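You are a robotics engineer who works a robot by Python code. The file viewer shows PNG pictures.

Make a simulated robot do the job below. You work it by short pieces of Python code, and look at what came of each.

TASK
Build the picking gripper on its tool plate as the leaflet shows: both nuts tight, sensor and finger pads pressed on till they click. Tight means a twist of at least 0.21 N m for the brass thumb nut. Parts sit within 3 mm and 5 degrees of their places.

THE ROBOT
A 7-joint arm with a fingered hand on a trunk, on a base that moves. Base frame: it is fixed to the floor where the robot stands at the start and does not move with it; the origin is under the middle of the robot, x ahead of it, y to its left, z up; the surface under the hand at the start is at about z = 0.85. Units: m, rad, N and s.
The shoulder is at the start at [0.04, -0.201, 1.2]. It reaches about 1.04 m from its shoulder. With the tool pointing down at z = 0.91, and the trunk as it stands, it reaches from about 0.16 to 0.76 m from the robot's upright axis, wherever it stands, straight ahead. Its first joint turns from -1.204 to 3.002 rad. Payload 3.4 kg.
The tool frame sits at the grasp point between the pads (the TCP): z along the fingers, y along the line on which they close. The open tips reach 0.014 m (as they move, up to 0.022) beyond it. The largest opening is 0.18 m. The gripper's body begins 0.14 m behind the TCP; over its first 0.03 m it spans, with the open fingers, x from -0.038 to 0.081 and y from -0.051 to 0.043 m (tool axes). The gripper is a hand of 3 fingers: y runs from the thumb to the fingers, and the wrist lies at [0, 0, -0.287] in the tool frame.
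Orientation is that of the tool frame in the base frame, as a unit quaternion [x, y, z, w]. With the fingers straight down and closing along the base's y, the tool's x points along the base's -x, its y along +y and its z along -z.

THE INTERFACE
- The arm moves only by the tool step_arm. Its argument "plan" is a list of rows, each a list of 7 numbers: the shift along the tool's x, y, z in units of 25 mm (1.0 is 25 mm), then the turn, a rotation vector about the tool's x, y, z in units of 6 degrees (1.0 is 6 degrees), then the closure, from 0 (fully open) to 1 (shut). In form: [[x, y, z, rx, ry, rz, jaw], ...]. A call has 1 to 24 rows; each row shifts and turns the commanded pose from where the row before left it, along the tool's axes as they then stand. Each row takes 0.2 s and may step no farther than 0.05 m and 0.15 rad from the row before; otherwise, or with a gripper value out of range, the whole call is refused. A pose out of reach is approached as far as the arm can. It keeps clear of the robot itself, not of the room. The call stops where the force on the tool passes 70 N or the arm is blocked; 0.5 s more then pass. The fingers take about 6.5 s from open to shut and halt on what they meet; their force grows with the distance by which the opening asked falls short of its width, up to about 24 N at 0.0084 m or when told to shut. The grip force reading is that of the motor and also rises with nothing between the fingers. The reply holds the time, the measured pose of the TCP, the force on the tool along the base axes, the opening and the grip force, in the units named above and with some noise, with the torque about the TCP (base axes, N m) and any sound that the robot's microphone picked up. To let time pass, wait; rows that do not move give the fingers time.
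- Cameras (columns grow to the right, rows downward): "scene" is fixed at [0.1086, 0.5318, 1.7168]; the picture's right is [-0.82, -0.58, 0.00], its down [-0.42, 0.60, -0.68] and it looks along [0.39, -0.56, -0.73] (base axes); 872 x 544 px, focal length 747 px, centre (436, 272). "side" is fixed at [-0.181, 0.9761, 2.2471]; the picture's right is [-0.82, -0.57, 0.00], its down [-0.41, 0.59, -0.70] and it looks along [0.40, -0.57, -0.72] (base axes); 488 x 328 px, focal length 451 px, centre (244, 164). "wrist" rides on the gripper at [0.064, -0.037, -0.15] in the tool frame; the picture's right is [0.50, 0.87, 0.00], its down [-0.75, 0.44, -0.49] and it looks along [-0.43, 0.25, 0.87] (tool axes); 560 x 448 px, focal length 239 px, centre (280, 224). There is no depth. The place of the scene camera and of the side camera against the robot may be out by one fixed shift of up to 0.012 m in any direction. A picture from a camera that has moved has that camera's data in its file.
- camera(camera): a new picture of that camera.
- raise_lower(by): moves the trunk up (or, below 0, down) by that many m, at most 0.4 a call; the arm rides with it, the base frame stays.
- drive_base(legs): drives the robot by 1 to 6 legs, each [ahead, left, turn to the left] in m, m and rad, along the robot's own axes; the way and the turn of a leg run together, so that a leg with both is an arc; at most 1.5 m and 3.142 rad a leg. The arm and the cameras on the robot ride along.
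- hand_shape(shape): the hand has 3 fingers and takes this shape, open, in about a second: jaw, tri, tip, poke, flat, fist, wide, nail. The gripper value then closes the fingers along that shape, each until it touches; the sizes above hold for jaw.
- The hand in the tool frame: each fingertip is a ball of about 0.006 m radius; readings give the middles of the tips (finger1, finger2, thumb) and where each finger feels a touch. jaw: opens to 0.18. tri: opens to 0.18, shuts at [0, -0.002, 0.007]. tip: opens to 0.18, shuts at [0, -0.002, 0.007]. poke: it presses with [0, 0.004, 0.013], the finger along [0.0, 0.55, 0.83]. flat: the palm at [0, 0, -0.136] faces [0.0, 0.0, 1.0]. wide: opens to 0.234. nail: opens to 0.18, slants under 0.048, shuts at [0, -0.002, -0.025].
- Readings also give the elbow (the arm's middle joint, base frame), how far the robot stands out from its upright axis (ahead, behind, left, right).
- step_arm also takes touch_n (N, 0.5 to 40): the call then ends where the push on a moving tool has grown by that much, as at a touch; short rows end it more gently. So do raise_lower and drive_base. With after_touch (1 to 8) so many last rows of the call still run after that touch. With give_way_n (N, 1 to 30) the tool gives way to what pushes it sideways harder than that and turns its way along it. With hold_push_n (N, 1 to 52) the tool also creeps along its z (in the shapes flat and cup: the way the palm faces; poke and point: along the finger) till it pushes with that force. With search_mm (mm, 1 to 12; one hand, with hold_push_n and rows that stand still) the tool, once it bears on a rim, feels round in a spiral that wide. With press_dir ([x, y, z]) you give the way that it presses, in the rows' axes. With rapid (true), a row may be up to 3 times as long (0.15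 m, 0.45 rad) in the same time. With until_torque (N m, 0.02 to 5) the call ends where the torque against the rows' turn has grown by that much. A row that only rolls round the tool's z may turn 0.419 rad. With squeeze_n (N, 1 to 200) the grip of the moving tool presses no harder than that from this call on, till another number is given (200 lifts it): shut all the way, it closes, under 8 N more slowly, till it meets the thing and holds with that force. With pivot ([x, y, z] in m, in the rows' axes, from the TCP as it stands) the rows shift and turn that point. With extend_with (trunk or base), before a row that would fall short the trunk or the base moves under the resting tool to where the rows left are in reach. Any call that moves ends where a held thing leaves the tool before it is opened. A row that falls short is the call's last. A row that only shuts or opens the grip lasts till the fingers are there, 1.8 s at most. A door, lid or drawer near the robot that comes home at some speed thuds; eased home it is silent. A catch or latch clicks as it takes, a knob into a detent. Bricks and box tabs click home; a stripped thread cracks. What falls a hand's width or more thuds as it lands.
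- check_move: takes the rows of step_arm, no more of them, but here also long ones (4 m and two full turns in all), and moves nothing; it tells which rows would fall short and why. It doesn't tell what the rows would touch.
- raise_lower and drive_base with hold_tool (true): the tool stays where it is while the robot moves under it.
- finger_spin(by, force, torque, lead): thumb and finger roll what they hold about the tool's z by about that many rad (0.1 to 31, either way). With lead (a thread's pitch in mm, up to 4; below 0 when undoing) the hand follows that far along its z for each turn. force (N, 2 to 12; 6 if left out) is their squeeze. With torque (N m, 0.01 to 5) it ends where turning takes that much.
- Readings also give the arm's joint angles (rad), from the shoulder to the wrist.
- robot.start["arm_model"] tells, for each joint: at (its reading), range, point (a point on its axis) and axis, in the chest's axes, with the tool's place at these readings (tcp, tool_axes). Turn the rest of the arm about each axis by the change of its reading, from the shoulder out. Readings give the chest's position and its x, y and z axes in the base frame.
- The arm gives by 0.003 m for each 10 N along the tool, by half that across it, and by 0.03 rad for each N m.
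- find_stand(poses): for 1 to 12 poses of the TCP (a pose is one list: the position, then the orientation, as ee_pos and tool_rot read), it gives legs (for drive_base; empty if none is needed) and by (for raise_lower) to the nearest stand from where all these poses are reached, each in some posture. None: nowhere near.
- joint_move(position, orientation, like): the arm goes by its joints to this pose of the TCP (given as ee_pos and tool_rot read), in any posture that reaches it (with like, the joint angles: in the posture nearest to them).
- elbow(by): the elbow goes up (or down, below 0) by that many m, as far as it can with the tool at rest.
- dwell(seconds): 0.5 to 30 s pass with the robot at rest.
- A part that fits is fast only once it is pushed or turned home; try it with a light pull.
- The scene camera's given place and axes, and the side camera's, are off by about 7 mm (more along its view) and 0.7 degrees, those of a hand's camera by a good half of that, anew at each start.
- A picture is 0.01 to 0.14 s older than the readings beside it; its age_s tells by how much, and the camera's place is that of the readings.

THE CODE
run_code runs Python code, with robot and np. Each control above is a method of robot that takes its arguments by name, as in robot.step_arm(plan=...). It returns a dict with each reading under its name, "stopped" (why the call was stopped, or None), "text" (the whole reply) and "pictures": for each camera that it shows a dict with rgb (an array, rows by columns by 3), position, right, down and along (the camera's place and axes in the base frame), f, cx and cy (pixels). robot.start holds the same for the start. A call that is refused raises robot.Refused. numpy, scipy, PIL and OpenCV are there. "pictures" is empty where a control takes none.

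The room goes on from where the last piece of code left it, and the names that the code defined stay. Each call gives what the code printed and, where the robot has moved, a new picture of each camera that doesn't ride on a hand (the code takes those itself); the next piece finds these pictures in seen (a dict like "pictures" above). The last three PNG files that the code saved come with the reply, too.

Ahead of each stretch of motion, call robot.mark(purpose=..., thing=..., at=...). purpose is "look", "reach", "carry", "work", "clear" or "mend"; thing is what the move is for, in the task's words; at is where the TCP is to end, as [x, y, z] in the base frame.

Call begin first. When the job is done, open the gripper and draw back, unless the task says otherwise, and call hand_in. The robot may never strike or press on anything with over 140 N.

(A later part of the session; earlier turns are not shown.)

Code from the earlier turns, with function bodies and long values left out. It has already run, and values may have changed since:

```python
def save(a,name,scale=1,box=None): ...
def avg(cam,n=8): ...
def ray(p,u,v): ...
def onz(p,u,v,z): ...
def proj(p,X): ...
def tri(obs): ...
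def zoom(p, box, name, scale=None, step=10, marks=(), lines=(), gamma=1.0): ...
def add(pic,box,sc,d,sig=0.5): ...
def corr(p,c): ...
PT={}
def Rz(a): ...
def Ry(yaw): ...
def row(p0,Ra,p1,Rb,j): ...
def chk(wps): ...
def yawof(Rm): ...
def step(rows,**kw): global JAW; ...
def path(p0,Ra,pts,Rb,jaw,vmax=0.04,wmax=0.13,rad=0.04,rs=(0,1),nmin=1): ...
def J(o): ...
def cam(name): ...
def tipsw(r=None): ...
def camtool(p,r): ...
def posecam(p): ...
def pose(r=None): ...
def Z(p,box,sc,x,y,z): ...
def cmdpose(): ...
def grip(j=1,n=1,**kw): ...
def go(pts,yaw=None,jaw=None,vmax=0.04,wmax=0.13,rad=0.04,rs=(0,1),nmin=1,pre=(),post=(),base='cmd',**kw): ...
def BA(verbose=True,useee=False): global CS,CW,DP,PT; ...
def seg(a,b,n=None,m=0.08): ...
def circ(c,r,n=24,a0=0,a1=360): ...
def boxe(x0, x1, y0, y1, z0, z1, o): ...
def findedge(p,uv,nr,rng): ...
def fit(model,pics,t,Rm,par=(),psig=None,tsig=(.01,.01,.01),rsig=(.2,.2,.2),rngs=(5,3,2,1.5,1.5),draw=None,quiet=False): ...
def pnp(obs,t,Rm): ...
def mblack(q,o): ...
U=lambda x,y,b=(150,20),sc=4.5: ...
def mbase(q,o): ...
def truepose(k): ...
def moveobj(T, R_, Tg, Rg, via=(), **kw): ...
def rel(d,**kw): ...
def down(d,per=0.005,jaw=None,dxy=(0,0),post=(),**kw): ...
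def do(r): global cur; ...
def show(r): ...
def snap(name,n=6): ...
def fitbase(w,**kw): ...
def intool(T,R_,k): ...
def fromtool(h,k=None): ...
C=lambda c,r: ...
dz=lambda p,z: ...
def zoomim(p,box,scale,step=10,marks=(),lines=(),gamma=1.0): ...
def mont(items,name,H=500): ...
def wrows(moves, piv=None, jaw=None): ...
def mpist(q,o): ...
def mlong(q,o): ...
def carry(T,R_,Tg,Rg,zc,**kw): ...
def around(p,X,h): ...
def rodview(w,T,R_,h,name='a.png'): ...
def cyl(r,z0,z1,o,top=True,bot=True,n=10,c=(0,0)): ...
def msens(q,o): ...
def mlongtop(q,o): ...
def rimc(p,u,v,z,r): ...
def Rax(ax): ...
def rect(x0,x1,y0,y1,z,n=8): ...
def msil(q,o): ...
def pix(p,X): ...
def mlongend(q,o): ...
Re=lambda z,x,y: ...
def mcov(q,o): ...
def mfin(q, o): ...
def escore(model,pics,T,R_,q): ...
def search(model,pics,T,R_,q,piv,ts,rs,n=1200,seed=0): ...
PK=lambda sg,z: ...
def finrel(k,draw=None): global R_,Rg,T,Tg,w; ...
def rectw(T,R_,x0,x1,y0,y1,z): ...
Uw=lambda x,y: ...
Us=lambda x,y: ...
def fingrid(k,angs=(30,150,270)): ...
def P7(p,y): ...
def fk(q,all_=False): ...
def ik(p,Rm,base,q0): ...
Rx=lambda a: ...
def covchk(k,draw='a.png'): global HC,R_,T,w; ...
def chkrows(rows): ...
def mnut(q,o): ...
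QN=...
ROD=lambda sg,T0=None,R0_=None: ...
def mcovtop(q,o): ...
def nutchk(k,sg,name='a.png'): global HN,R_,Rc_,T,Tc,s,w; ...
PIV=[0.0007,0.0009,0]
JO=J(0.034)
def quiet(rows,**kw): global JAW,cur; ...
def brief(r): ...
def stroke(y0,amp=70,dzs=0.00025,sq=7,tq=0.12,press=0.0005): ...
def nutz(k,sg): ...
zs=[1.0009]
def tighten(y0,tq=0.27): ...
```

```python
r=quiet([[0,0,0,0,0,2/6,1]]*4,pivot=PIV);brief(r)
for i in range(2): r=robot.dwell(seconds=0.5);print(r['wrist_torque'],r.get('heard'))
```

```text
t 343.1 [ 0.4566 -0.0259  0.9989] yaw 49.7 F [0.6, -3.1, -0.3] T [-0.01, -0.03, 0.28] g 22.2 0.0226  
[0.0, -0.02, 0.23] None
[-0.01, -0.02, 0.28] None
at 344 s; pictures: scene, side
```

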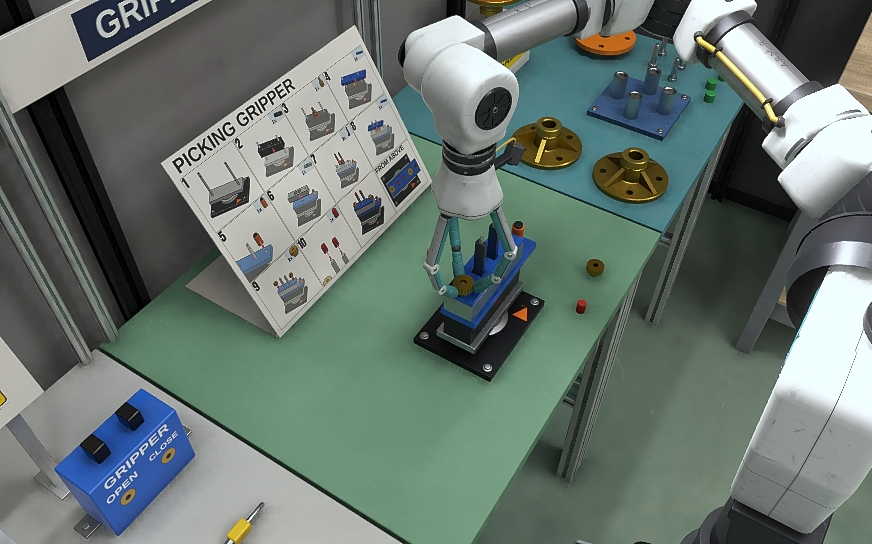

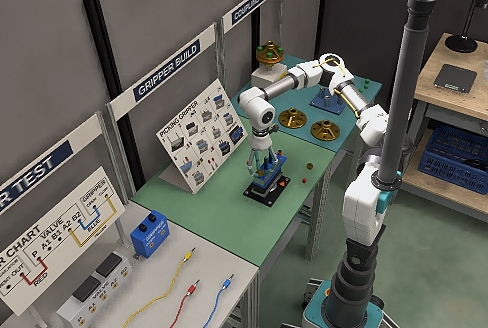

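```python
robot.mark(purpose='clear',thing='first brass thumb nut',at=[0.456,-0.025,1.09])
step([[0,0,0,0,0,0,J(0.037)]],squeeze_n=200)
NN=np.array([.3672,-.2802,.8672])
robot.mark(purpose='reach',thing='second brass thumb nut',at=[NN[0],NN[1],0.869])
go([[None,-.022,1.095],[NN[0],NN[1],1.07],[NN[0],NN[1],0.905]],120,J(0.042),vmax=0.033,rad=0.035,rs=(0.2,0.9))
w=snap('W81');s=snap('S81')
T,R_,_=fit(mnut,[w],NN,np.eye(3),QN,psig=[1e-6]*2,tsig=(.002,.002,.0002),rsig=(1e-4,1e-4,1e-4),rngs=(4,3,2,1.5,1));sc=escore(mnut,[w],T,R_,QN);print(sc)
mont([(w,around(w,T,32),dict(lines=[C(T,QN[0]),C(T,QN[1])])),(s,(425,205,555,345),dict(gamma=.6))],'a.png',560)
```

```text
t 345.4 pos [ 0.4569 -0.0241  0.9994] yaw 49.14 z [-0.0052  0.0025] F [-1.2, -0.2, -0.5] T [-0.04, -0.01, 0.0] open 0.0383 grip 0.0 stop None
   tips [[0.0222, 0.0133, 0.0068], [-0.0205, 0.0123, 0.0073], [-0.0001, -0.0241, 0.0073]] q [1.923, 0.541, -1.682, 1.805, -1.326, 1.55, 1.965]
    mean force : [0.46, -1.28, 0.13]
t 349.5 pos [ 0.3669 -0.2807  0.9056] yaw 119.95 z [-0.0038  0.0011] F [0.2, 0.2, -0.7] T [-0.05, -0.01, -0.02] open 0.0424 grip 0.1 stop None
   tips [[0.0235, 0.0136, 0.0065], [-0.0234, 0.0145, 0.009], [0.0, -0.0273, 0.0071]] q [1.688, 1.342, -1.623, 2.206, -1.566, 1.566, 0.347]
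   err mm [-0.3 -0.5  0.6]
fit [ 0.3671 -0.2803  0.8673] rot deg [-0.  0.  0.] par [0.0138 0.004 ] sd [0.09 0.06 0.19 0.1  0.1  0.1  0.   0.  ] med 0.12 n 72
4.982344778264011
at 349 s; pictures: scene, side, a.png
```

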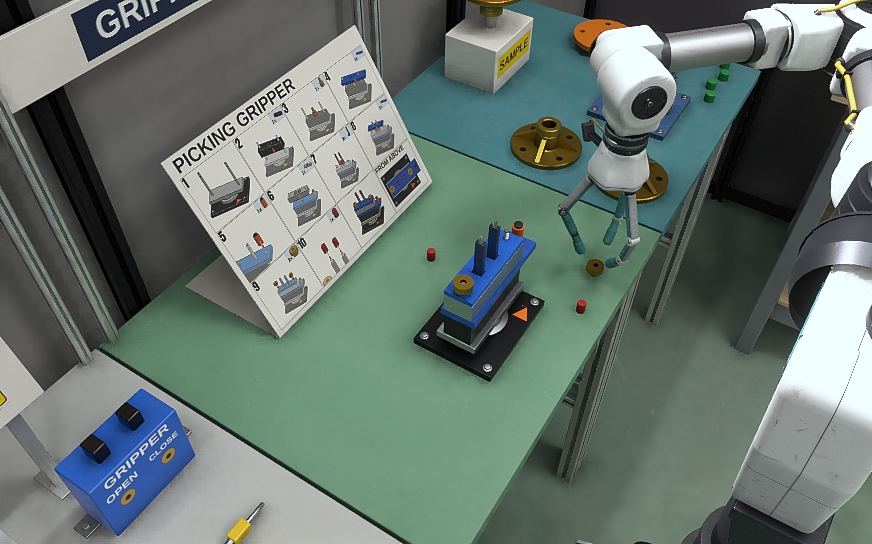

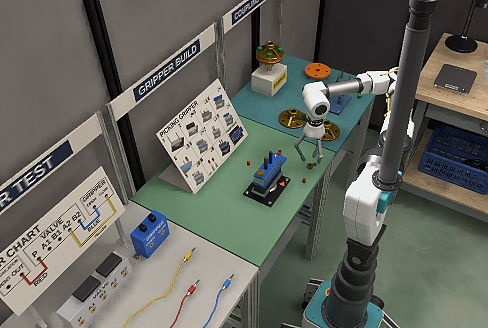

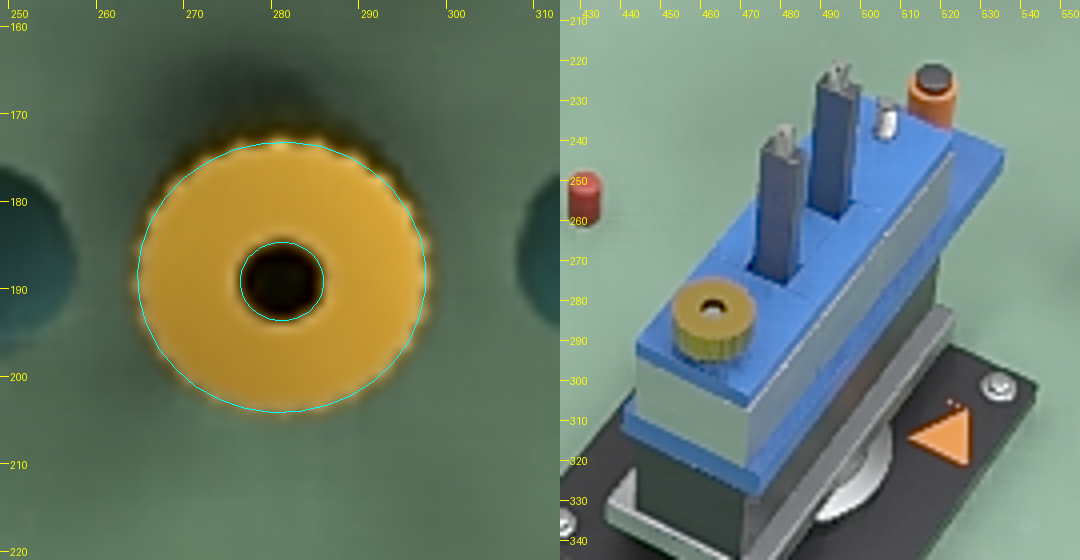

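```python
g=T-Ry(120)@[.0007,.001,0];TN=T
go([g[0],g[1],0.869],120,J(0.039),vmax=0.012)
w=snap('W82')
T,R_,_=fit(mnut,[w],TN,np.eye(3),QN,psig=[1e-6]*2,tsig=(.002,.002,.001),rsig=(1e-4,1e-4,1e-4),rngs=(3,2,1.5,1));b=intool(T,R_,'W82')[0];sc=escore(mnut,[w],T,R_,QN);print(b,sc)
if np.hypot(b[0]-.0005,b[1]-.001)<.0025 and sc>2:
    r=grip(1,3,squeeze_n=10)
    w=snap('W83')
    T,R_,_=fit(mnut,[w],T,np.eye(3),QN,psig=[1e-6]*2,tsig=(.002,.002,.0005),rsig=(.03,.03,1e-4),rngs=(4,3,2,1.5,1));HN=intool(T,R_,'W83');print(HN[0])
    if 0.02<r['opening']<0.029 and r['grasp_force']>6:
        g=ROD(-1)-Ry(150)@[.0007,.001,0]
        robot.mark(purpose='carry',thing='second brass thumb nut',at=[g[0],g[1],1.005])
        go([[None,None,1.07],[g[0],g[1],1.07],[g[0],g[1],1.018]],150,vmax=0.026,rad=0.04,rs=(0.2,0.8))
        d=nutchk('84',-1)
        e=fitbase(w);print(T-PT['rR']-e)
        Ts,_,_=fit(mnut,[s],T,np.eye(3),QN,psig=[1e-6]*2,tsig=(.003,.003,.00001),rsig=(1e-4,1e-4,1e-4),rngs=(2,1.5,1));print(Ts-PT['rR'])
```

```text
t 351.0 pos [ 0.3659 -0.2791  0.8683] yaw 119.82 z [-0.0044 -0.0003] F [-0.1, 0.3, -0.2] T [0.01, -0.01, 0.02] open 0.0389 grip 0.0 stop None
   tips [[0.0222, 0.0129, 0.0076], [-0.0218, 0.0136, 0.0067], [0.0006, -0.0261, 0.0065]] q [1.679, 1.332, -1.719, 2.201, -1.628, 1.482, 0.356]
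   err mm [-1.6917  0.054  -0.7   ]
fit [ 0.3662 -0.2806  0.8676] rot deg [-0.  0.  0.] par [0.0138 0.004 ] sd [0.19 0.11 0.42 0.1  0.1  0.1  0.   0.  ] med 0.15 n 72
[0.0015 0.0005 0.0007] 4.965243399966249
t 352.8 pos [ 0.3658 -0.2789  0.8681] yaw 119.82 z [-0.0042  0.0002] F [-0.2, 0.3, 0.5] T [0.02, 0.0, 0.01] open 0.0236 grip 8.7 stop None
   tips [[0.0155, 0.0094, 0.0062], [-0.0156, 0.0091, 0.0068], [0.0001, -0.0165, 0.0076]] q [1.679, 1.332, -1.719, 2.201, -1.628, 1.48, 0.356]
    mean force : [-0.04, 0.04, 0.09]
    touch : [[0.0124, 0.007, 0.0066], [-0.0111, 0.0064, 0.0068], [-0.0005, -0.013, 0.0071]]
fit [ 0.3661 -0.2807  0.8677] rot deg [0.   0.65 0.46] par [0.0138 0.004 ] sd [ 0.18  0.1   0.39 14.2  12.25  0.1   0.    0.  ] med 0.12 n 72
[0.0017 0.0007 0.0004]
t 356.9 pos [ 0.4607 -0.1438  1.0176] yaw 149.97 z [0.0036 0.0044] F [0.5, 0.1, -1.4] T [-0.04, 0.0, -0.01] open 0.0247 grip 10.2 stop None
   tips [[0.0155, 0.0094, 0.0062], [-0.0156, 0.0091, 0.0068], [0.0008, -0.0167, 0.0062]] q [1.845, 0.84, -1.532, 1.888, -1.384, 1.705, 0.023]
    touch : [[0.0126, 0.0071, 0.0077], [-0.011, 0.0069, 0.0073], [0.0001, -0.0122, 0.0067]]
   err mm [-0.2862 -0.101  -0.4   ]
fit [ 0.4583 -0.0853  0.981 ] rot deg [ 3.1  0.  -0. ] par [] sd [0.06 0.07 0.15 0.1  0.1  0.93] med 0.28 n 99
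fit [ 0.4616 -0.1454  1.0173] rot deg [0.   0.26 0.8 ] par [0.0138 0.004 ] sd [ 0.1   0.05  0.19 13.21  9.26  0.1   0.    0.  ] med 0.13 n 72
in tool [0.0016 0.0009 0.0003] nut-rod [ 0.0001 -0.0002  0.0226] cmd-meas [ 0.0003 -0.0001  0.0006]
base seen off by mm [-0.73 -0.8  -0.08]
[ 0.0008 -0.0003  0.0227]
fit [ 0.4622 -0.1445  1.0173] rot deg [-0.  0.  0.] par [0.0138 0.004 ] sd [0.1  0.11 0.01 0.1  0.1  0.1  0.   0.  ] med 0.09 n 70
[ 0.0006 -0.0003  0.0226]
at 357 s; pictures: scene, side, a.png
```

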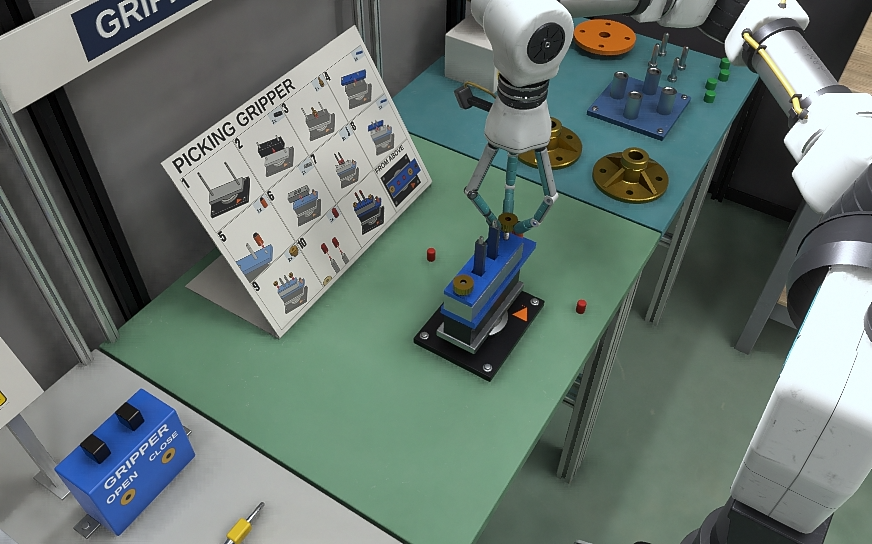

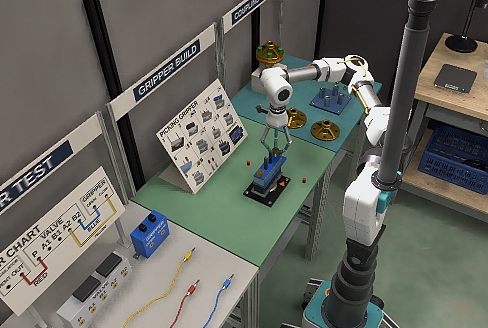

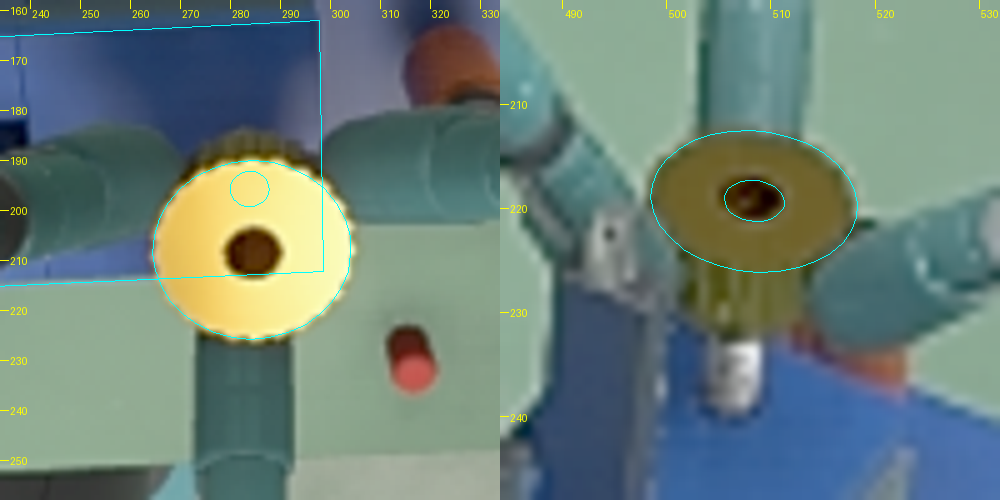

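```python
r=step(wrows([(-.0006,.0003,-.0015)]+[(0,0,-.0015)]*11),touch_n=3)
print(fromtool(HN)[0])
if fromtool(HN)[0][2]<1.007:
    robot.mark(purpose='work',thing='second brass thumb nut',at=[0.4605,-0.1436,1.0])
    PIV=[0.001,0.0008,0]
    r=quiet([[0,0,.0003/.025/4,0,0,62/6/4,1]]*4,pivot=PIV,until_torque=0.12);brief(r)
    zs=[nutz('85',-1)]
    for i in range(4):
        r=stroke(158,dzs=0.00024)
        if r['stopped']: break
    zs.append(nutz('85',-1))
```

```text
t 359.8 pos [ 0.46   -0.1427  1.0054] yaw 150.03 z [0.0038 0.0057] F [-0.5, 0.2, 1.1] T [0.0, 0.02, 0.0] open 0.0246 grip 9.7 stop stopped in row 12: the force on the tool changed by as much as was asked; the commanded pose now lies on the row's line, as far along as the tool got
   tips [[0.0155, 0.0094, 0.0062], [-0.0152, 0.0068, 0.0069], [0.0002, -0.0157, 0.0061]] q [1.822, 0.843, -1.539, 1.899, -1.405, 1.686, 0.024]
    touch : [[0.0137, 0.0066, 0.0069], [-0.0117, 0.0072, 0.0072], [0.0004, -0.013, 0.0072]]
[ 0.4609 -0.1443  1.0051]
t 361.0 [ 0.4611 -0.143   1.0047] yaw 88.2 F [0.1, 0.5, -0.2] T [0.0, -0.01, 0.03] g 9.9 0.0246  
nut top: scene 1.0023 wrist [ 0.4606 -0.1449  1.0053] in tool [ 0.0019  0.0005 -0.0006]
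t 365.6 [ 0.4612 -0.1429  1.0033] yaw 87.7 F [-2.0, 0.9, 0.9] T [-0.01, 0.01, 0.03] g 6.8 0.0255  
t 369.8 [ 0.4611 -0.1427  1.0033] yaw 87.9 F [-0.1, 0.3, 0.0] T [-0.02, 0.02, 0.01] g 6.4 0.0261  
t 373.9 [ 0.4587 -0.1434  1.0034] yaw 87.9 F [-0.5, 0.6, 0.4] T [0.02, 0.01, 0.02] g 7.1 0.0247  
t 378.2 [ 0.4604 -0.143   1.0029] yaw 88.1 F [-0.1, 0.2, 1.0] T [0.0, -0.01, 0.01] g 5.0 0.0249  
nut top: scene 1.0022 wrist [ 0.4603 -0.145   1.0044] in tool [ 0.002   0.0001 -0.0015]
at 378 s; pictures: scene, side
```

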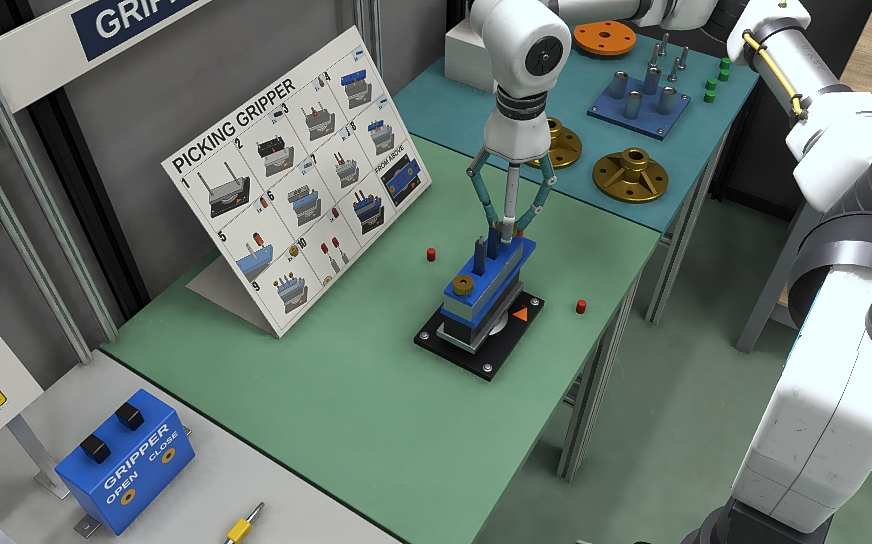

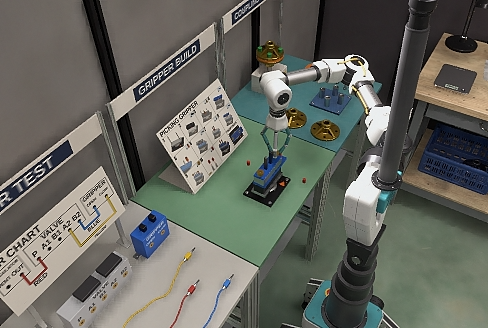

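```python
for i in range(10):
    r=stroke(158,dzs=0.00015,tq=0.1)
    if r['stopped'] or r['wrist_torque'][2]>0.09: break
    if i%3==0: nutz('86',-1)
```

```text
t 382.5 [ 0.4606 -0.1438  1.0023] yaw 87.7 F [-2.3, -0.4, 0.0] T [0.02, 0.02, 0.05] g 6.7 0.0261  
nut top: scene 1.0016 wrist [ 0.4609 -0.1455  1.0041] in tool [ 0.0016 -0.0004 -0.0018]
t 386.7 [ 0.4618 -0.1446  1.0022] yaw 87.7 F [-0.8, 0.4, 0.4] T [0.02, 0.02, 0.05] g 4.5 0.0254  
t 391.1 [ 0.4609 -0.1447  1.0033] yaw 88.0 F [0.4, 2.2, 0.4] T [0.02, -0.01, 0.01] g 4.9 0.0231  
t 395.5 [ 0.4619 -0.1439  1.0023] yaw 88.0 F [-1.8, 1.0, 2.3] T [0.04, 0.0, 0.03] g 4.7 0.0233  
nut top: scene 1.0013 wrist [ 0.4617 -0.1457  1.0032] in tool [ 0.0018  0.0001 -0.0009]
t 399.8 [ 0.4613 -0.144   1.0023] yaw 87.9 F [-0.3, -0.5, 0.7] T [0.0, 0.04, 0.03] g 4.9 0.0252  
t 404.0 [ 0.4609 -0.1447  1.0021] yaw 88.1 F [2.8, 0.2, 0.2] T [0.01, 0.0, 0.05] g 5.1 0.0232  
t 408.7 [ 0.4614 -0.1441  1.0017] yaw 88.0 F [-0.3, 0.5, -0.1] T [-0.01, 0.03, 0.02] g 6.9 0.0235  
nut top: scene 1.0003 wrist [ 0.4613 -0.146   1.003 ] in tool [ 0.0019  0.0001 -0.0013]
t 413.0 [ 0.4614 -0.143   1.0023] yaw 88.1 F [-0.8, -0.2, 0.5] T [-0.01, 0.08, 0.01] g 4.8 0.0243  
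t 417.5 [ 0.4616 -0.144   1.0013] yaw 87.7 F [-1.1, -0.6, 0.5] T [-0.01, -0.02, -0.01] g 6.5 0.0251  
t 422.0 [ 0.4616 -0.1436  1.002 ] yaw 88.1 F [-0.3, 0.4, -0.7] T [-0.04, 0.01, 0.02] g 4.6 0.0267  
nut top: scene 1.0000 wrist [ 0.4614 -0.1458  1.0026] in tool [ 0.0022  0.0002 -0.0006]
at 422 s; pictures: scene, side
```

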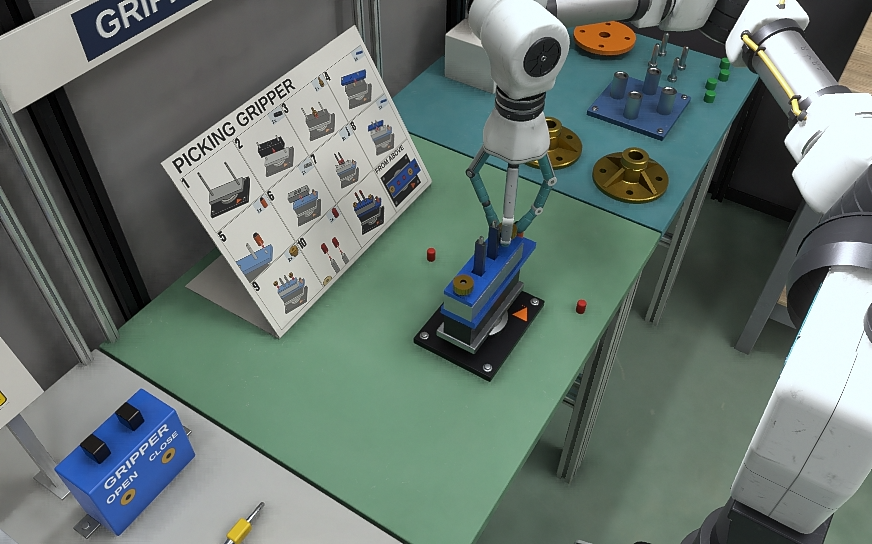

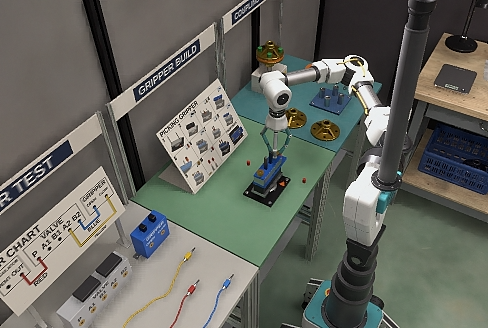

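```python
for i in range(10):
    r=stroke(158,dzs=0.00022,tq=0.1)
    if r['stopped'] or r['wrist_torque'][2]>0.085: break
    if i%3==2: nutz('86',-1)
nutz('86',-1)
```

```text
t 426.2 [ 0.4612 -0.1444  1.0015] yaw 88.1 F [-0.8, 0.1, -0.2] T [-0.04, 0.02, 0.03] g 4.4 0.0246  
t 430.6 [ 0.4614 -0.144   1.0017] yaw 87.9 F [-0.8, 0.9, 1.0] T [0.0, 0.01, 0.03] g 6.6 0.0246  
t 434.7 [ 0.4614 -0.1435  1.0011] yaw 88.1 F [0.8, 0.6, -0.5] T [0.04, -0.01, 0.04] g 6.9 0.0233  
nut top: scene 0.9992 wrist [ 0.4608 -0.1454  1.0017] in tool [ 0.0019  0.0005 -0.0006]
t 439.2 [ 0.4617 -0.1422  1.0004] yaw 87.9 F [-0.5, 1.2, -0.5] T [0.01, 0.03, 0.01] g 4.9 0.0252  
t 443.4 [ 0.4602 -0.1424  1.0007] yaw 88.0 F [-0.9, 0.1, 0.4] T [0.04, -0.01, 0.02] g 5.2 0.0236  
t 447.8 [ 0.4603 -0.1427  1.0004] yaw 87.9 F [0.5, 1.7, 0.4] T [0.0, 0.0, 0.01] g 7.6 0.025  
nut top: scene 0.9987 wrist [ 0.4602 -0.1449  1.0006] in tool [ 0.0022  0.     -0.0003]
t 452.1 [ 0.4614 -0.144   1.001 ] yaw 88.0 F [-0.4, 0.0, -0.1] T [-0.04, -0.01, 0.05] g 4.6 0.0242  
t 456.7 [ 0.4627 -0.1443  1.0002] yaw 89.0 F [-0.8, -2.4, 0.7] T [-0.01, -0.02, 0.13] g 6.9 0.0243 stopped in row 4: the torque grew by the amount asked; the commanded pose is now the measured one 
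nut top: scene 0.9979 wrist [ 0.4618 -0.1458  1.0006] in tool [ 0.0015  0.0009 -0.0004]
at 457 s; pictures: scene, side
```

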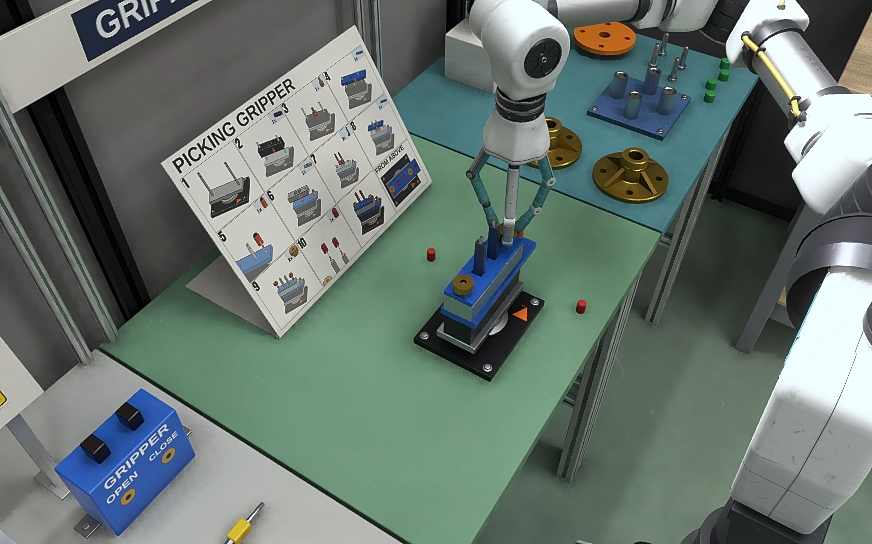

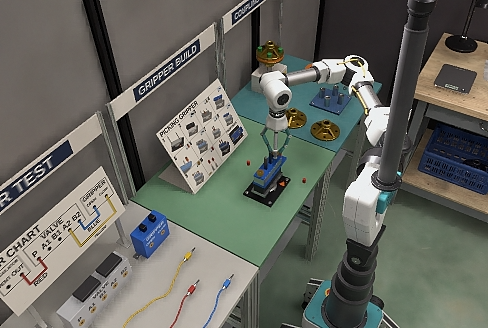

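```python
r=tighten(152,0.295)
for i in range(2): r=robot.dwell(seconds=0.5);print(r['wrist_torque'],r.get('heard'))
nutz('87',-1)
```

```text
t 460.1 [ 0.46   -0.1435  0.9992] yaw 152.2 F [-0.2, 0.2, -0.3] T [-0.04, -0.01, 0.06] g 15.7 0.0253  
t 467.0 [ 0.47   -0.1453  1.    ] yaw 103.9 F [20.5, -3.6, -0.2] T [0.07, -0.18, 0.08] g 21.9 0.0122  
[[0.0059, -0.007, 0.0031], [-0.0065, -0.0118, 0.0024], [-0.0001, -0.0074, 0.0043]] [None, [-0.0414, 0.0063, -0.0389], None]
[0.08, -0.15, 0.07] None
[0.05, -0.16, 0.1] None
nut top: scene 0.9989 wrist [ 0.4691 -0.1454  0.9985] in tool [-0.      0.001   0.0015]
at 468 s; pictures: scene, side
```

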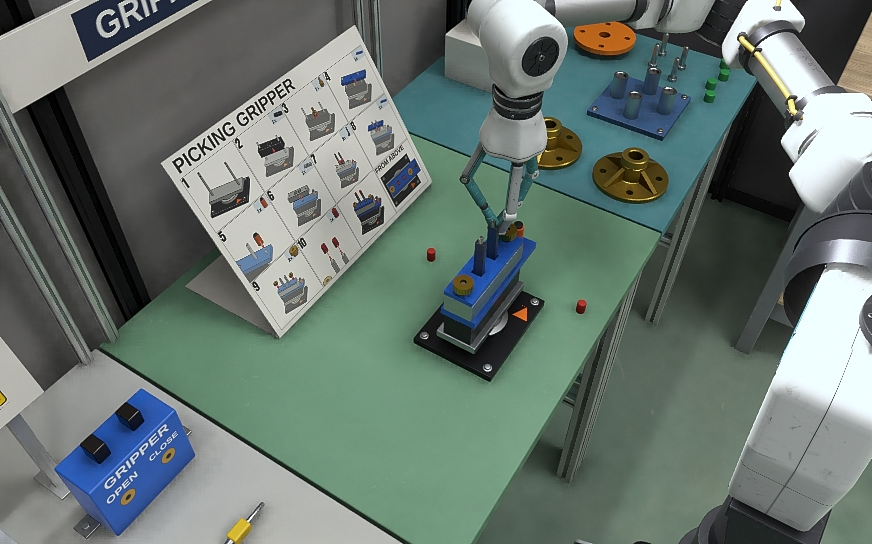

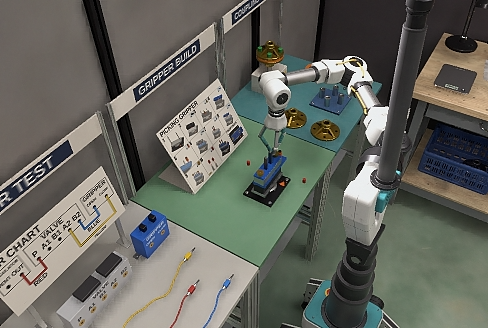

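```python
w=snap('W88');s=snap('S88');print(cmdpose()[0],yawof(cmdpose()[1]))
mont([(w,(190,140,390,330),dict(gamma=.6,step=20)),(s,(445,165,555,300),dict(gamma=.6))],'a.png',700)
```

```text
[ 0.462  -0.1435  0.9999] 103.98632604399852
at 468 s; pictures: scene, side, a.png
```

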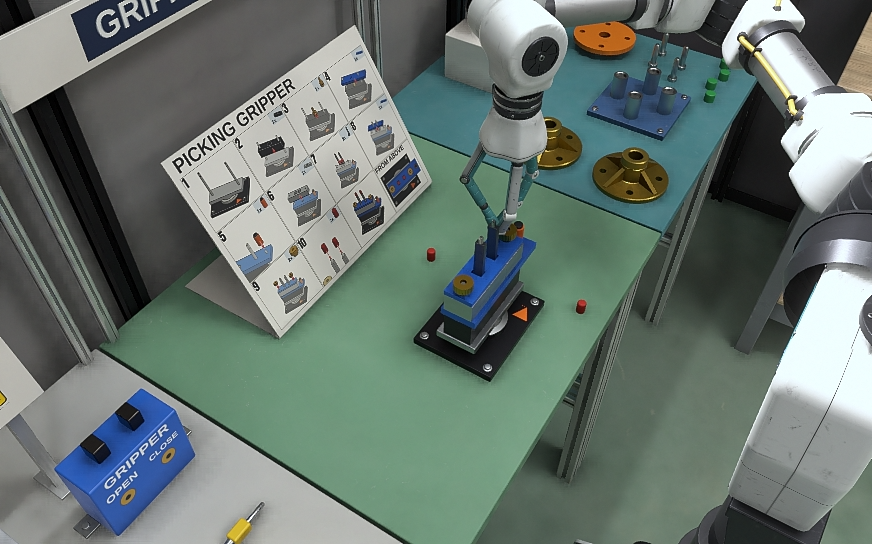

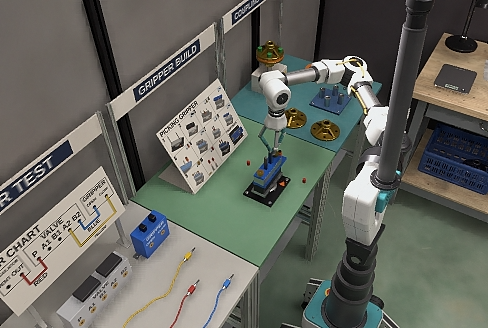

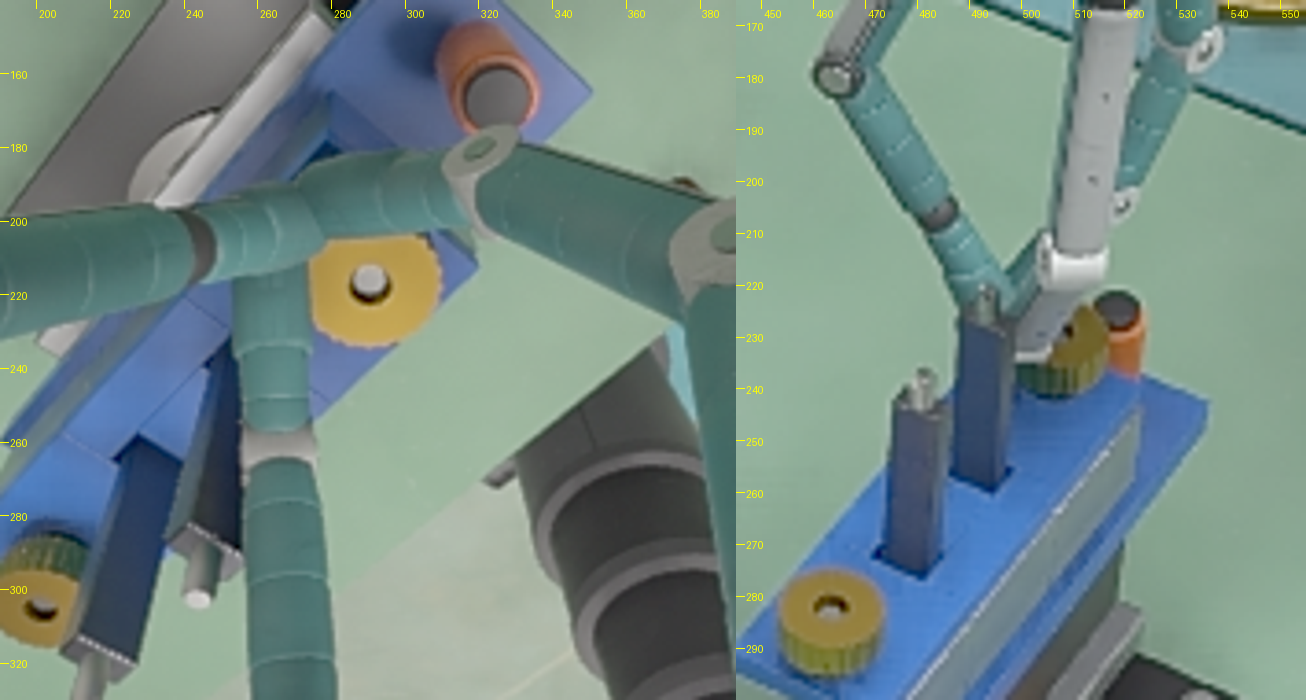

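```python
robot.mark(purpose='mend',thing='second brass thumb nut',at=[0.461,-0.1436,1.0])
r=step([[0,0,0,0,0,0,J(0.044)]]*2)
w=snap('W89');s=snap('S89');print(cmdpose()[0],yawof(cmdpose()[1]))
nutz('89',-1)
mont([(w,(190,140,390,330),dict(gamma=.6,step=20)),(s,(445,165,555,300),dict(gamma=.6))],'a.png',500)
```

```text
t 471.3 pos [ 0.4744 -0.1459  1.0012] yaw 103.78 z [0.0223 0.0098] F [0.3, 0.0, -0.6] T [-0.01, 0.01, 0.01] open 0.0444 grip 0.1 stop None
   tips [[0.026, 0.0155, 0.0068], [-0.0247, 0.0151, 0.0069], [0.0006, -0.0292, 0.0066]] q [1.826, 0.848, -1.552, 1.881, -1.422, 1.665, 0.806]
    mean force : [2.32, -1.12, -0.11]
[ 0.4618 -0.1431  0.9991] 104.09243925532859
nut top: scene 0.9985 wrist [ 0.4748 -0.1481  1.0009] in tool [0.0022 0.0001 0.0003]
at 471 s; pictures: scene, side, a.png
```

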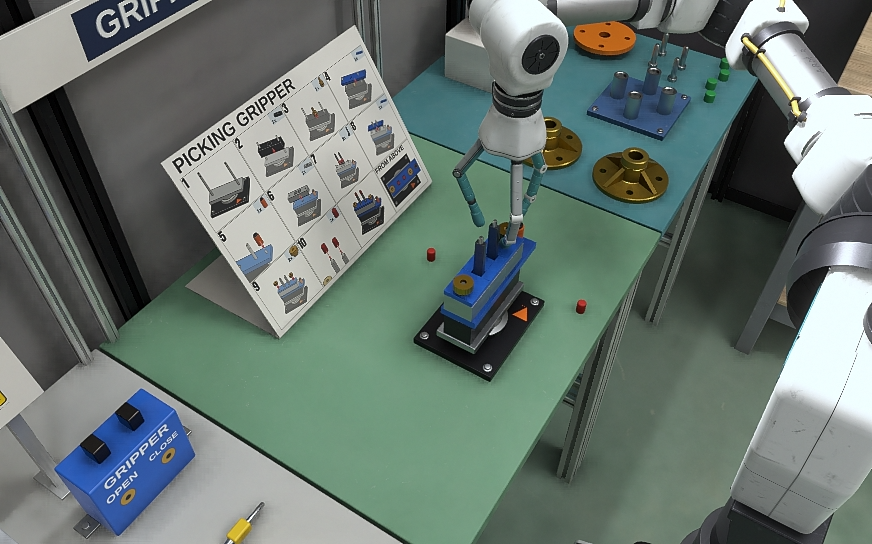

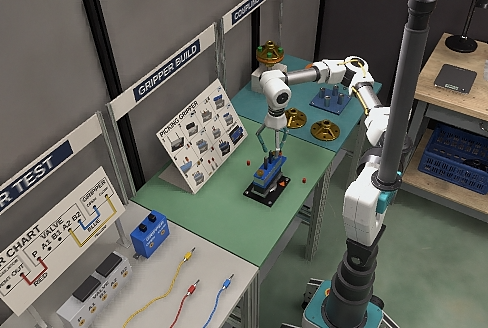

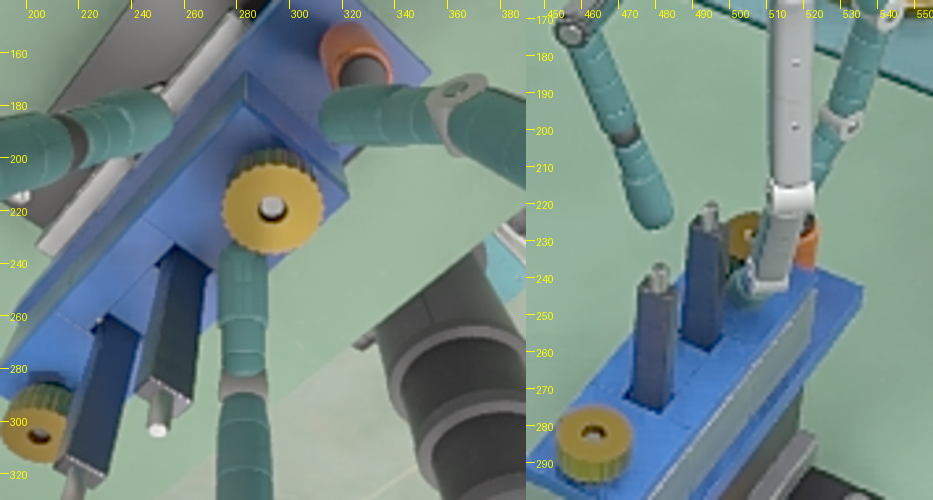

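```python
r=do(robot.dwell(seconds=0.5));print(cmdpose()[0],r['robot x, y, heading'],r['chest position'])
w=snap('W90')
T,R_=search(mnut,[w],np.array([.461,-.145,.9995]),np.eye(3),QN,[0,0,0],[.003,.003,.0003],[1e-4]*3,n=300)
T,R_,_=fit(mnut,[w],T,np.eye(3),QN,psig=[1e-6]*2,tsig=(.002,.002,.0005),rsig=(1e-4,1e-4,1e-4),rngs=(2,1.5,1));print(intool(T,R_,'W90')[0])
```

```text
t 471.8 pos [ 0.4744 -0.146   1.0012] yaw 103.78 z [0.0223 0.0099] F [-0.4, 0.3, -0.2] T [0.02, 0.0, 0.01] open 0.0434 grip 0.1 stop None
   tips [[0.0247, 0.0135, 0.0069], [-0.0256, 0.0137, 0.0079], [0.0006, -0.0292, 0.0066]] q [1.826, 0.848, -1.552, 1.881, -1.422, 1.665, 0.806]
    mean force : [-0.05, -0.24, 0.13]
[ 0.4614 -0.1436  0.9994] [0.0012, -0.0016, 0.003] [0.0242, -0.0054, 1.196]
fit [ 0.4626 -0.1454  1.    ] rot deg [-0.  0. -0.] par [0.0138 0.004 ] sd [0.14 0.12 0.32 0.1  0.1  0.1  0.   0.  ] med 0.12 n 72
[-0.0034  0.0113  0.001 ]
at 472 s; pictures: scene, side
```

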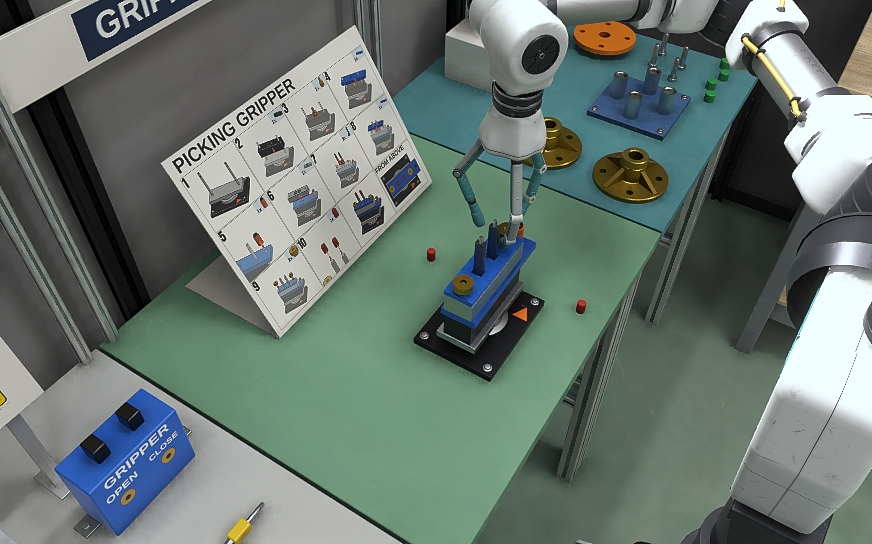

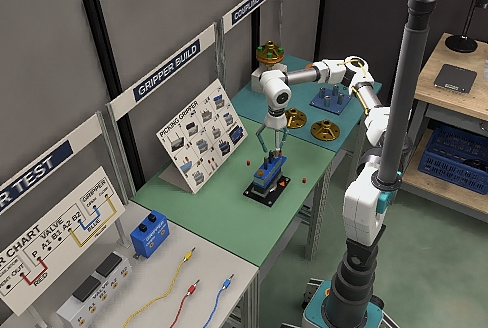

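```python
r=step(wrows([(0,0,.0002,0,0,2),(0,0,0,0,0,2),(0,0,-.0002,0,0,2)]),touch_n=5)
print(cmdpose()[0])
w=snap('W91')
T,R_=search(mnut,[w],np.array([.461,-.145,.9995]),np.eye(3),QN,[0,0,0],[.003,.003,.0003],[1e-4]*3,n=300)
T,R_,_=fit(mnut,[w],T,np.eye(3),QN,psig=[1e-6]*2,tsig=(.002,.002,.0005),rsig=(1e-4,1e-4,1e-4),rngs=(2,1.5,1));print(intool(T,R_,'W91')[0])
```

```text
t 472.8 pos [ 0.462  -0.1442  1.    ] yaw 109.99 z [ 0.0022 -0.0018] F [-0.3, 0.7, -1.4] T [0.02, -0.01, -0.02] open 0.0434 grip 0.0 stop None
   tips [[0.0247, 0.0135, 0.0069], [-0.0256, 0.0137, 0.0079], [0.0006, -0.0292, 0.0066]] q [1.82, 0.843, -1.546, 1.897, -1.412, 1.682, 0.723]
[ 0.4614 -0.1436  0.9994]
fit [ 0.4618 -0.1451  1.0004] rot deg [-0.  0.  0.] par [0.0138 0.004 ] sd [0.13 0.1  0.31 0.1  0.1  0.1  0.   0.  ] med 0.12 n 72
[ 0.0007  0.0005 -0.0004]
at 473 s; pictures: scene, side
```

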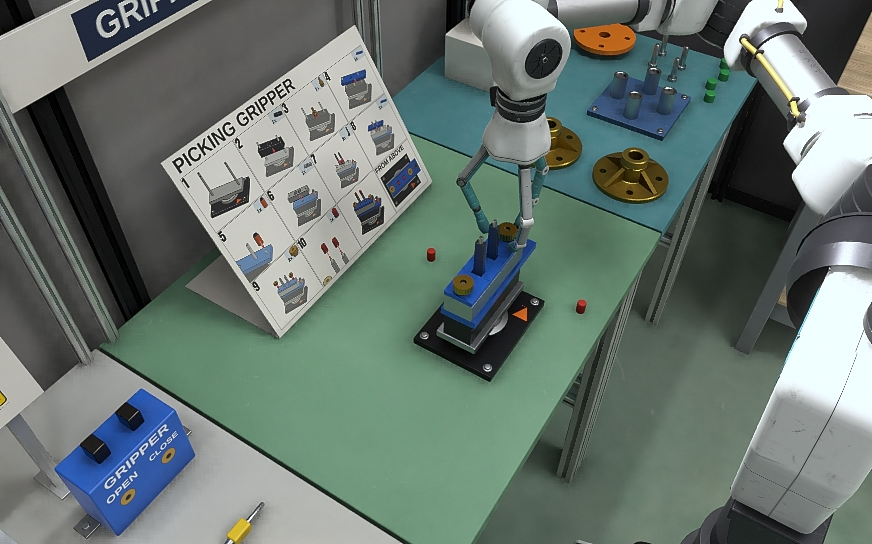

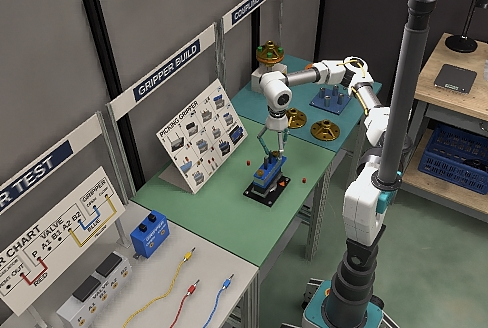

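```python
robot.mark(purpose='work',thing='second brass thumb nut',at=[0.461,-0.1436,1.0])
r=quiet([[0,0,-.0003/.025,0,0,-16/6,JO]]*2+[[0,0,0,0,0,0,1]]*6,pivot=PIV,squeeze_n=19);brief(r);print(r['fingertips'])
for i in range(10):
    r=quiet([[0,0,0,0,0,2/6,1]]*2,pivot=PIV);brief(r);print('    ',r['fingertips'])
    ft=np.array(r['fingertips'])
    if r['wrist_torque'][2]>=0.27 or ft[:2,1].min()<0.004 or r['stopped'] or r.get('heard'): break
```

```text
t 475.1 [ 0.4611 -0.1424  1.    ] yaw 141.9 F [0.0, 2.5, -0.2] T [-0.03, 0.0, 0.0] g 19.0 0.0294  
[[0.0152, 0.009, 0.0059], [-0.0147, 0.0084, 0.0055], [0.0002, -0.0162, 0.0045]]
t 476.0 [ 0.4609 -0.1422  1.    ] yaw 138.4 F [-0.1, 3.1, 0.6] T [-0.05, -0.02, 0.06] g 19.5 0.0294  
     [[0.0164, 0.0091, 0.0068], [-0.014, 0.0093, 0.0057], [0.0002, -0.0162, 0.0045]]
t 476.9 [ 0.4612 -0.142   1.0001] yaw 134.2 F [-1.0, 1.6, 0.4] T [0.0, 0.02, 0.07] g 18.7 0.0291  
     [[0.0164, 0.0091, 0.0068], [-0.0134, 0.0102, 0.0065], [0.0002, -0.0162, 0.0045]]
t 478.0 [ 0.462  -0.1432  0.9999] yaw 130.3 F [1.3, 2.9, 0.3] T [0.0, -0.03, 0.15] g 19.3 0.029  
     [[0.0163, 0.0076, 0.0062], [-0.0134, 0.0102, 0.0065], [0.0002, -0.0162, 0.0045]]
t 478.8 [ 0.4612 -0.1437  1.    ] yaw 126.3 F [-2.7, 2.2, 0.5] T [0.02, -0.01, 0.18] g 18.8 0.028  
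     [[0.0123, 0.0133, 0.0058], [-0.0134, 0.0102, 0.0065], [0.0002, -0.0162, 0.0045]]
t 479.6 [ 0.4599 -0.1445  0.9999] yaw 122.5 F [-2.8, 0.9, -0.1] T [-0.02, -0.02, 0.14] g 19.1 0.028  
     [[0.0141, 0.0107, 0.0055], [-0.0124, 0.0102, 0.0053], [0.0001, -0.0171, 0.0056]]
t 480.3 [ 0.4598 -0.1444  0.9999] yaw 118.6 F [-3.3, 0.3, 0.5] T [-0.01, -0.01, 0.19] g 18.9 0.028  
     [[0.0148, 0.0109, 0.0068], [-0.0124, 0.0102, 0.0053], [0.0001, -0.0171, 0.0056]]
t 481.0 [ 0.4594 -0.1445  1.    ] yaw 114.7 F [-4.2, 0.4, -0.3] T [-0.01, 0.0, 0.22] g 19.4 0.028  
     [[0.015, 0.008, 0.0059], [-0.0113, 0.0098, 0.0055], [0.0001, -0.0171, 0.0056]]
t 481.8 [ 0.4594 -0.1443  1.0001] yaw 110.6 F [-4.0, -0.1, -0.6] T [-0.01, -0.05, 0.23] g 19.2 0.028  
     [[0.0165, 0.0089, 0.0067], [-0.0133, 0.0089, 0.0055], [0.0001, -0.0171, 0.0056]]
t 482.6 [ 0.4583 -0.1422  0.9995] yaw 106.9 F [-3.4, 0.5, 1.2] T [-0.02, -0.02, 0.28] g 19.2 0.028  
     [[0.0165, 0.0089, 0.0067], [-0.0144, 0.0074, 0.0062], [-0.0008, -0.0177, 0.0059]]
at 483 s; pictures: scene, side
```

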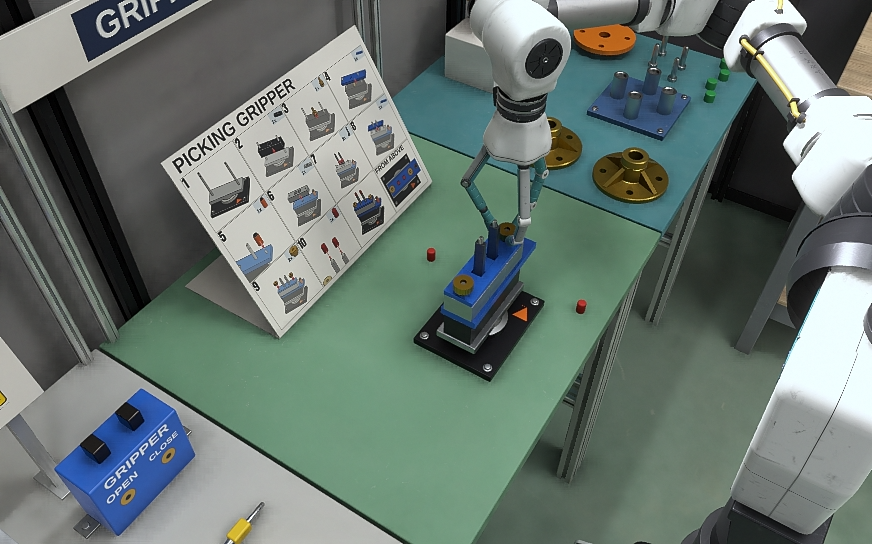

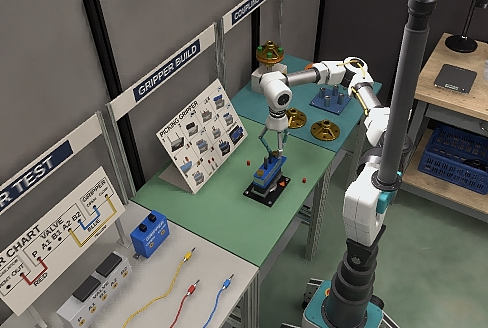

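```python
r=quiet([[0,0,0,0,0,1.5/6,1]]*2,pivot=PIV);brief(r);print(r['fingertips'],r.get('touch'))
for i in range(2): r=robot.dwell(seconds=0.5);print(r['wrist_torque'],r.get('heard'))
```

```text
t 483.3 [ 0.4584 -0.1422  0.9996] yaw 103.9 F [-4.3, 1.4, -1.8] T [0.0, 0.04, 0.29] g 19.3 0.028  
[[0.0165, 0.0089, 0.0067], [-0.0133, 0.007, 0.0067], [-0.0008, -0.0177, 0.0059]] [[0.012, 0.0068, 0.0061], [-0.0114, 0.005, 0.006], [-0.0006, -0.0139, 0.0062]]
[0.01, 0.01, 0.27] None
[0.01, 0.04, 0.28] None
at 484 s; pictures: scene, side
```

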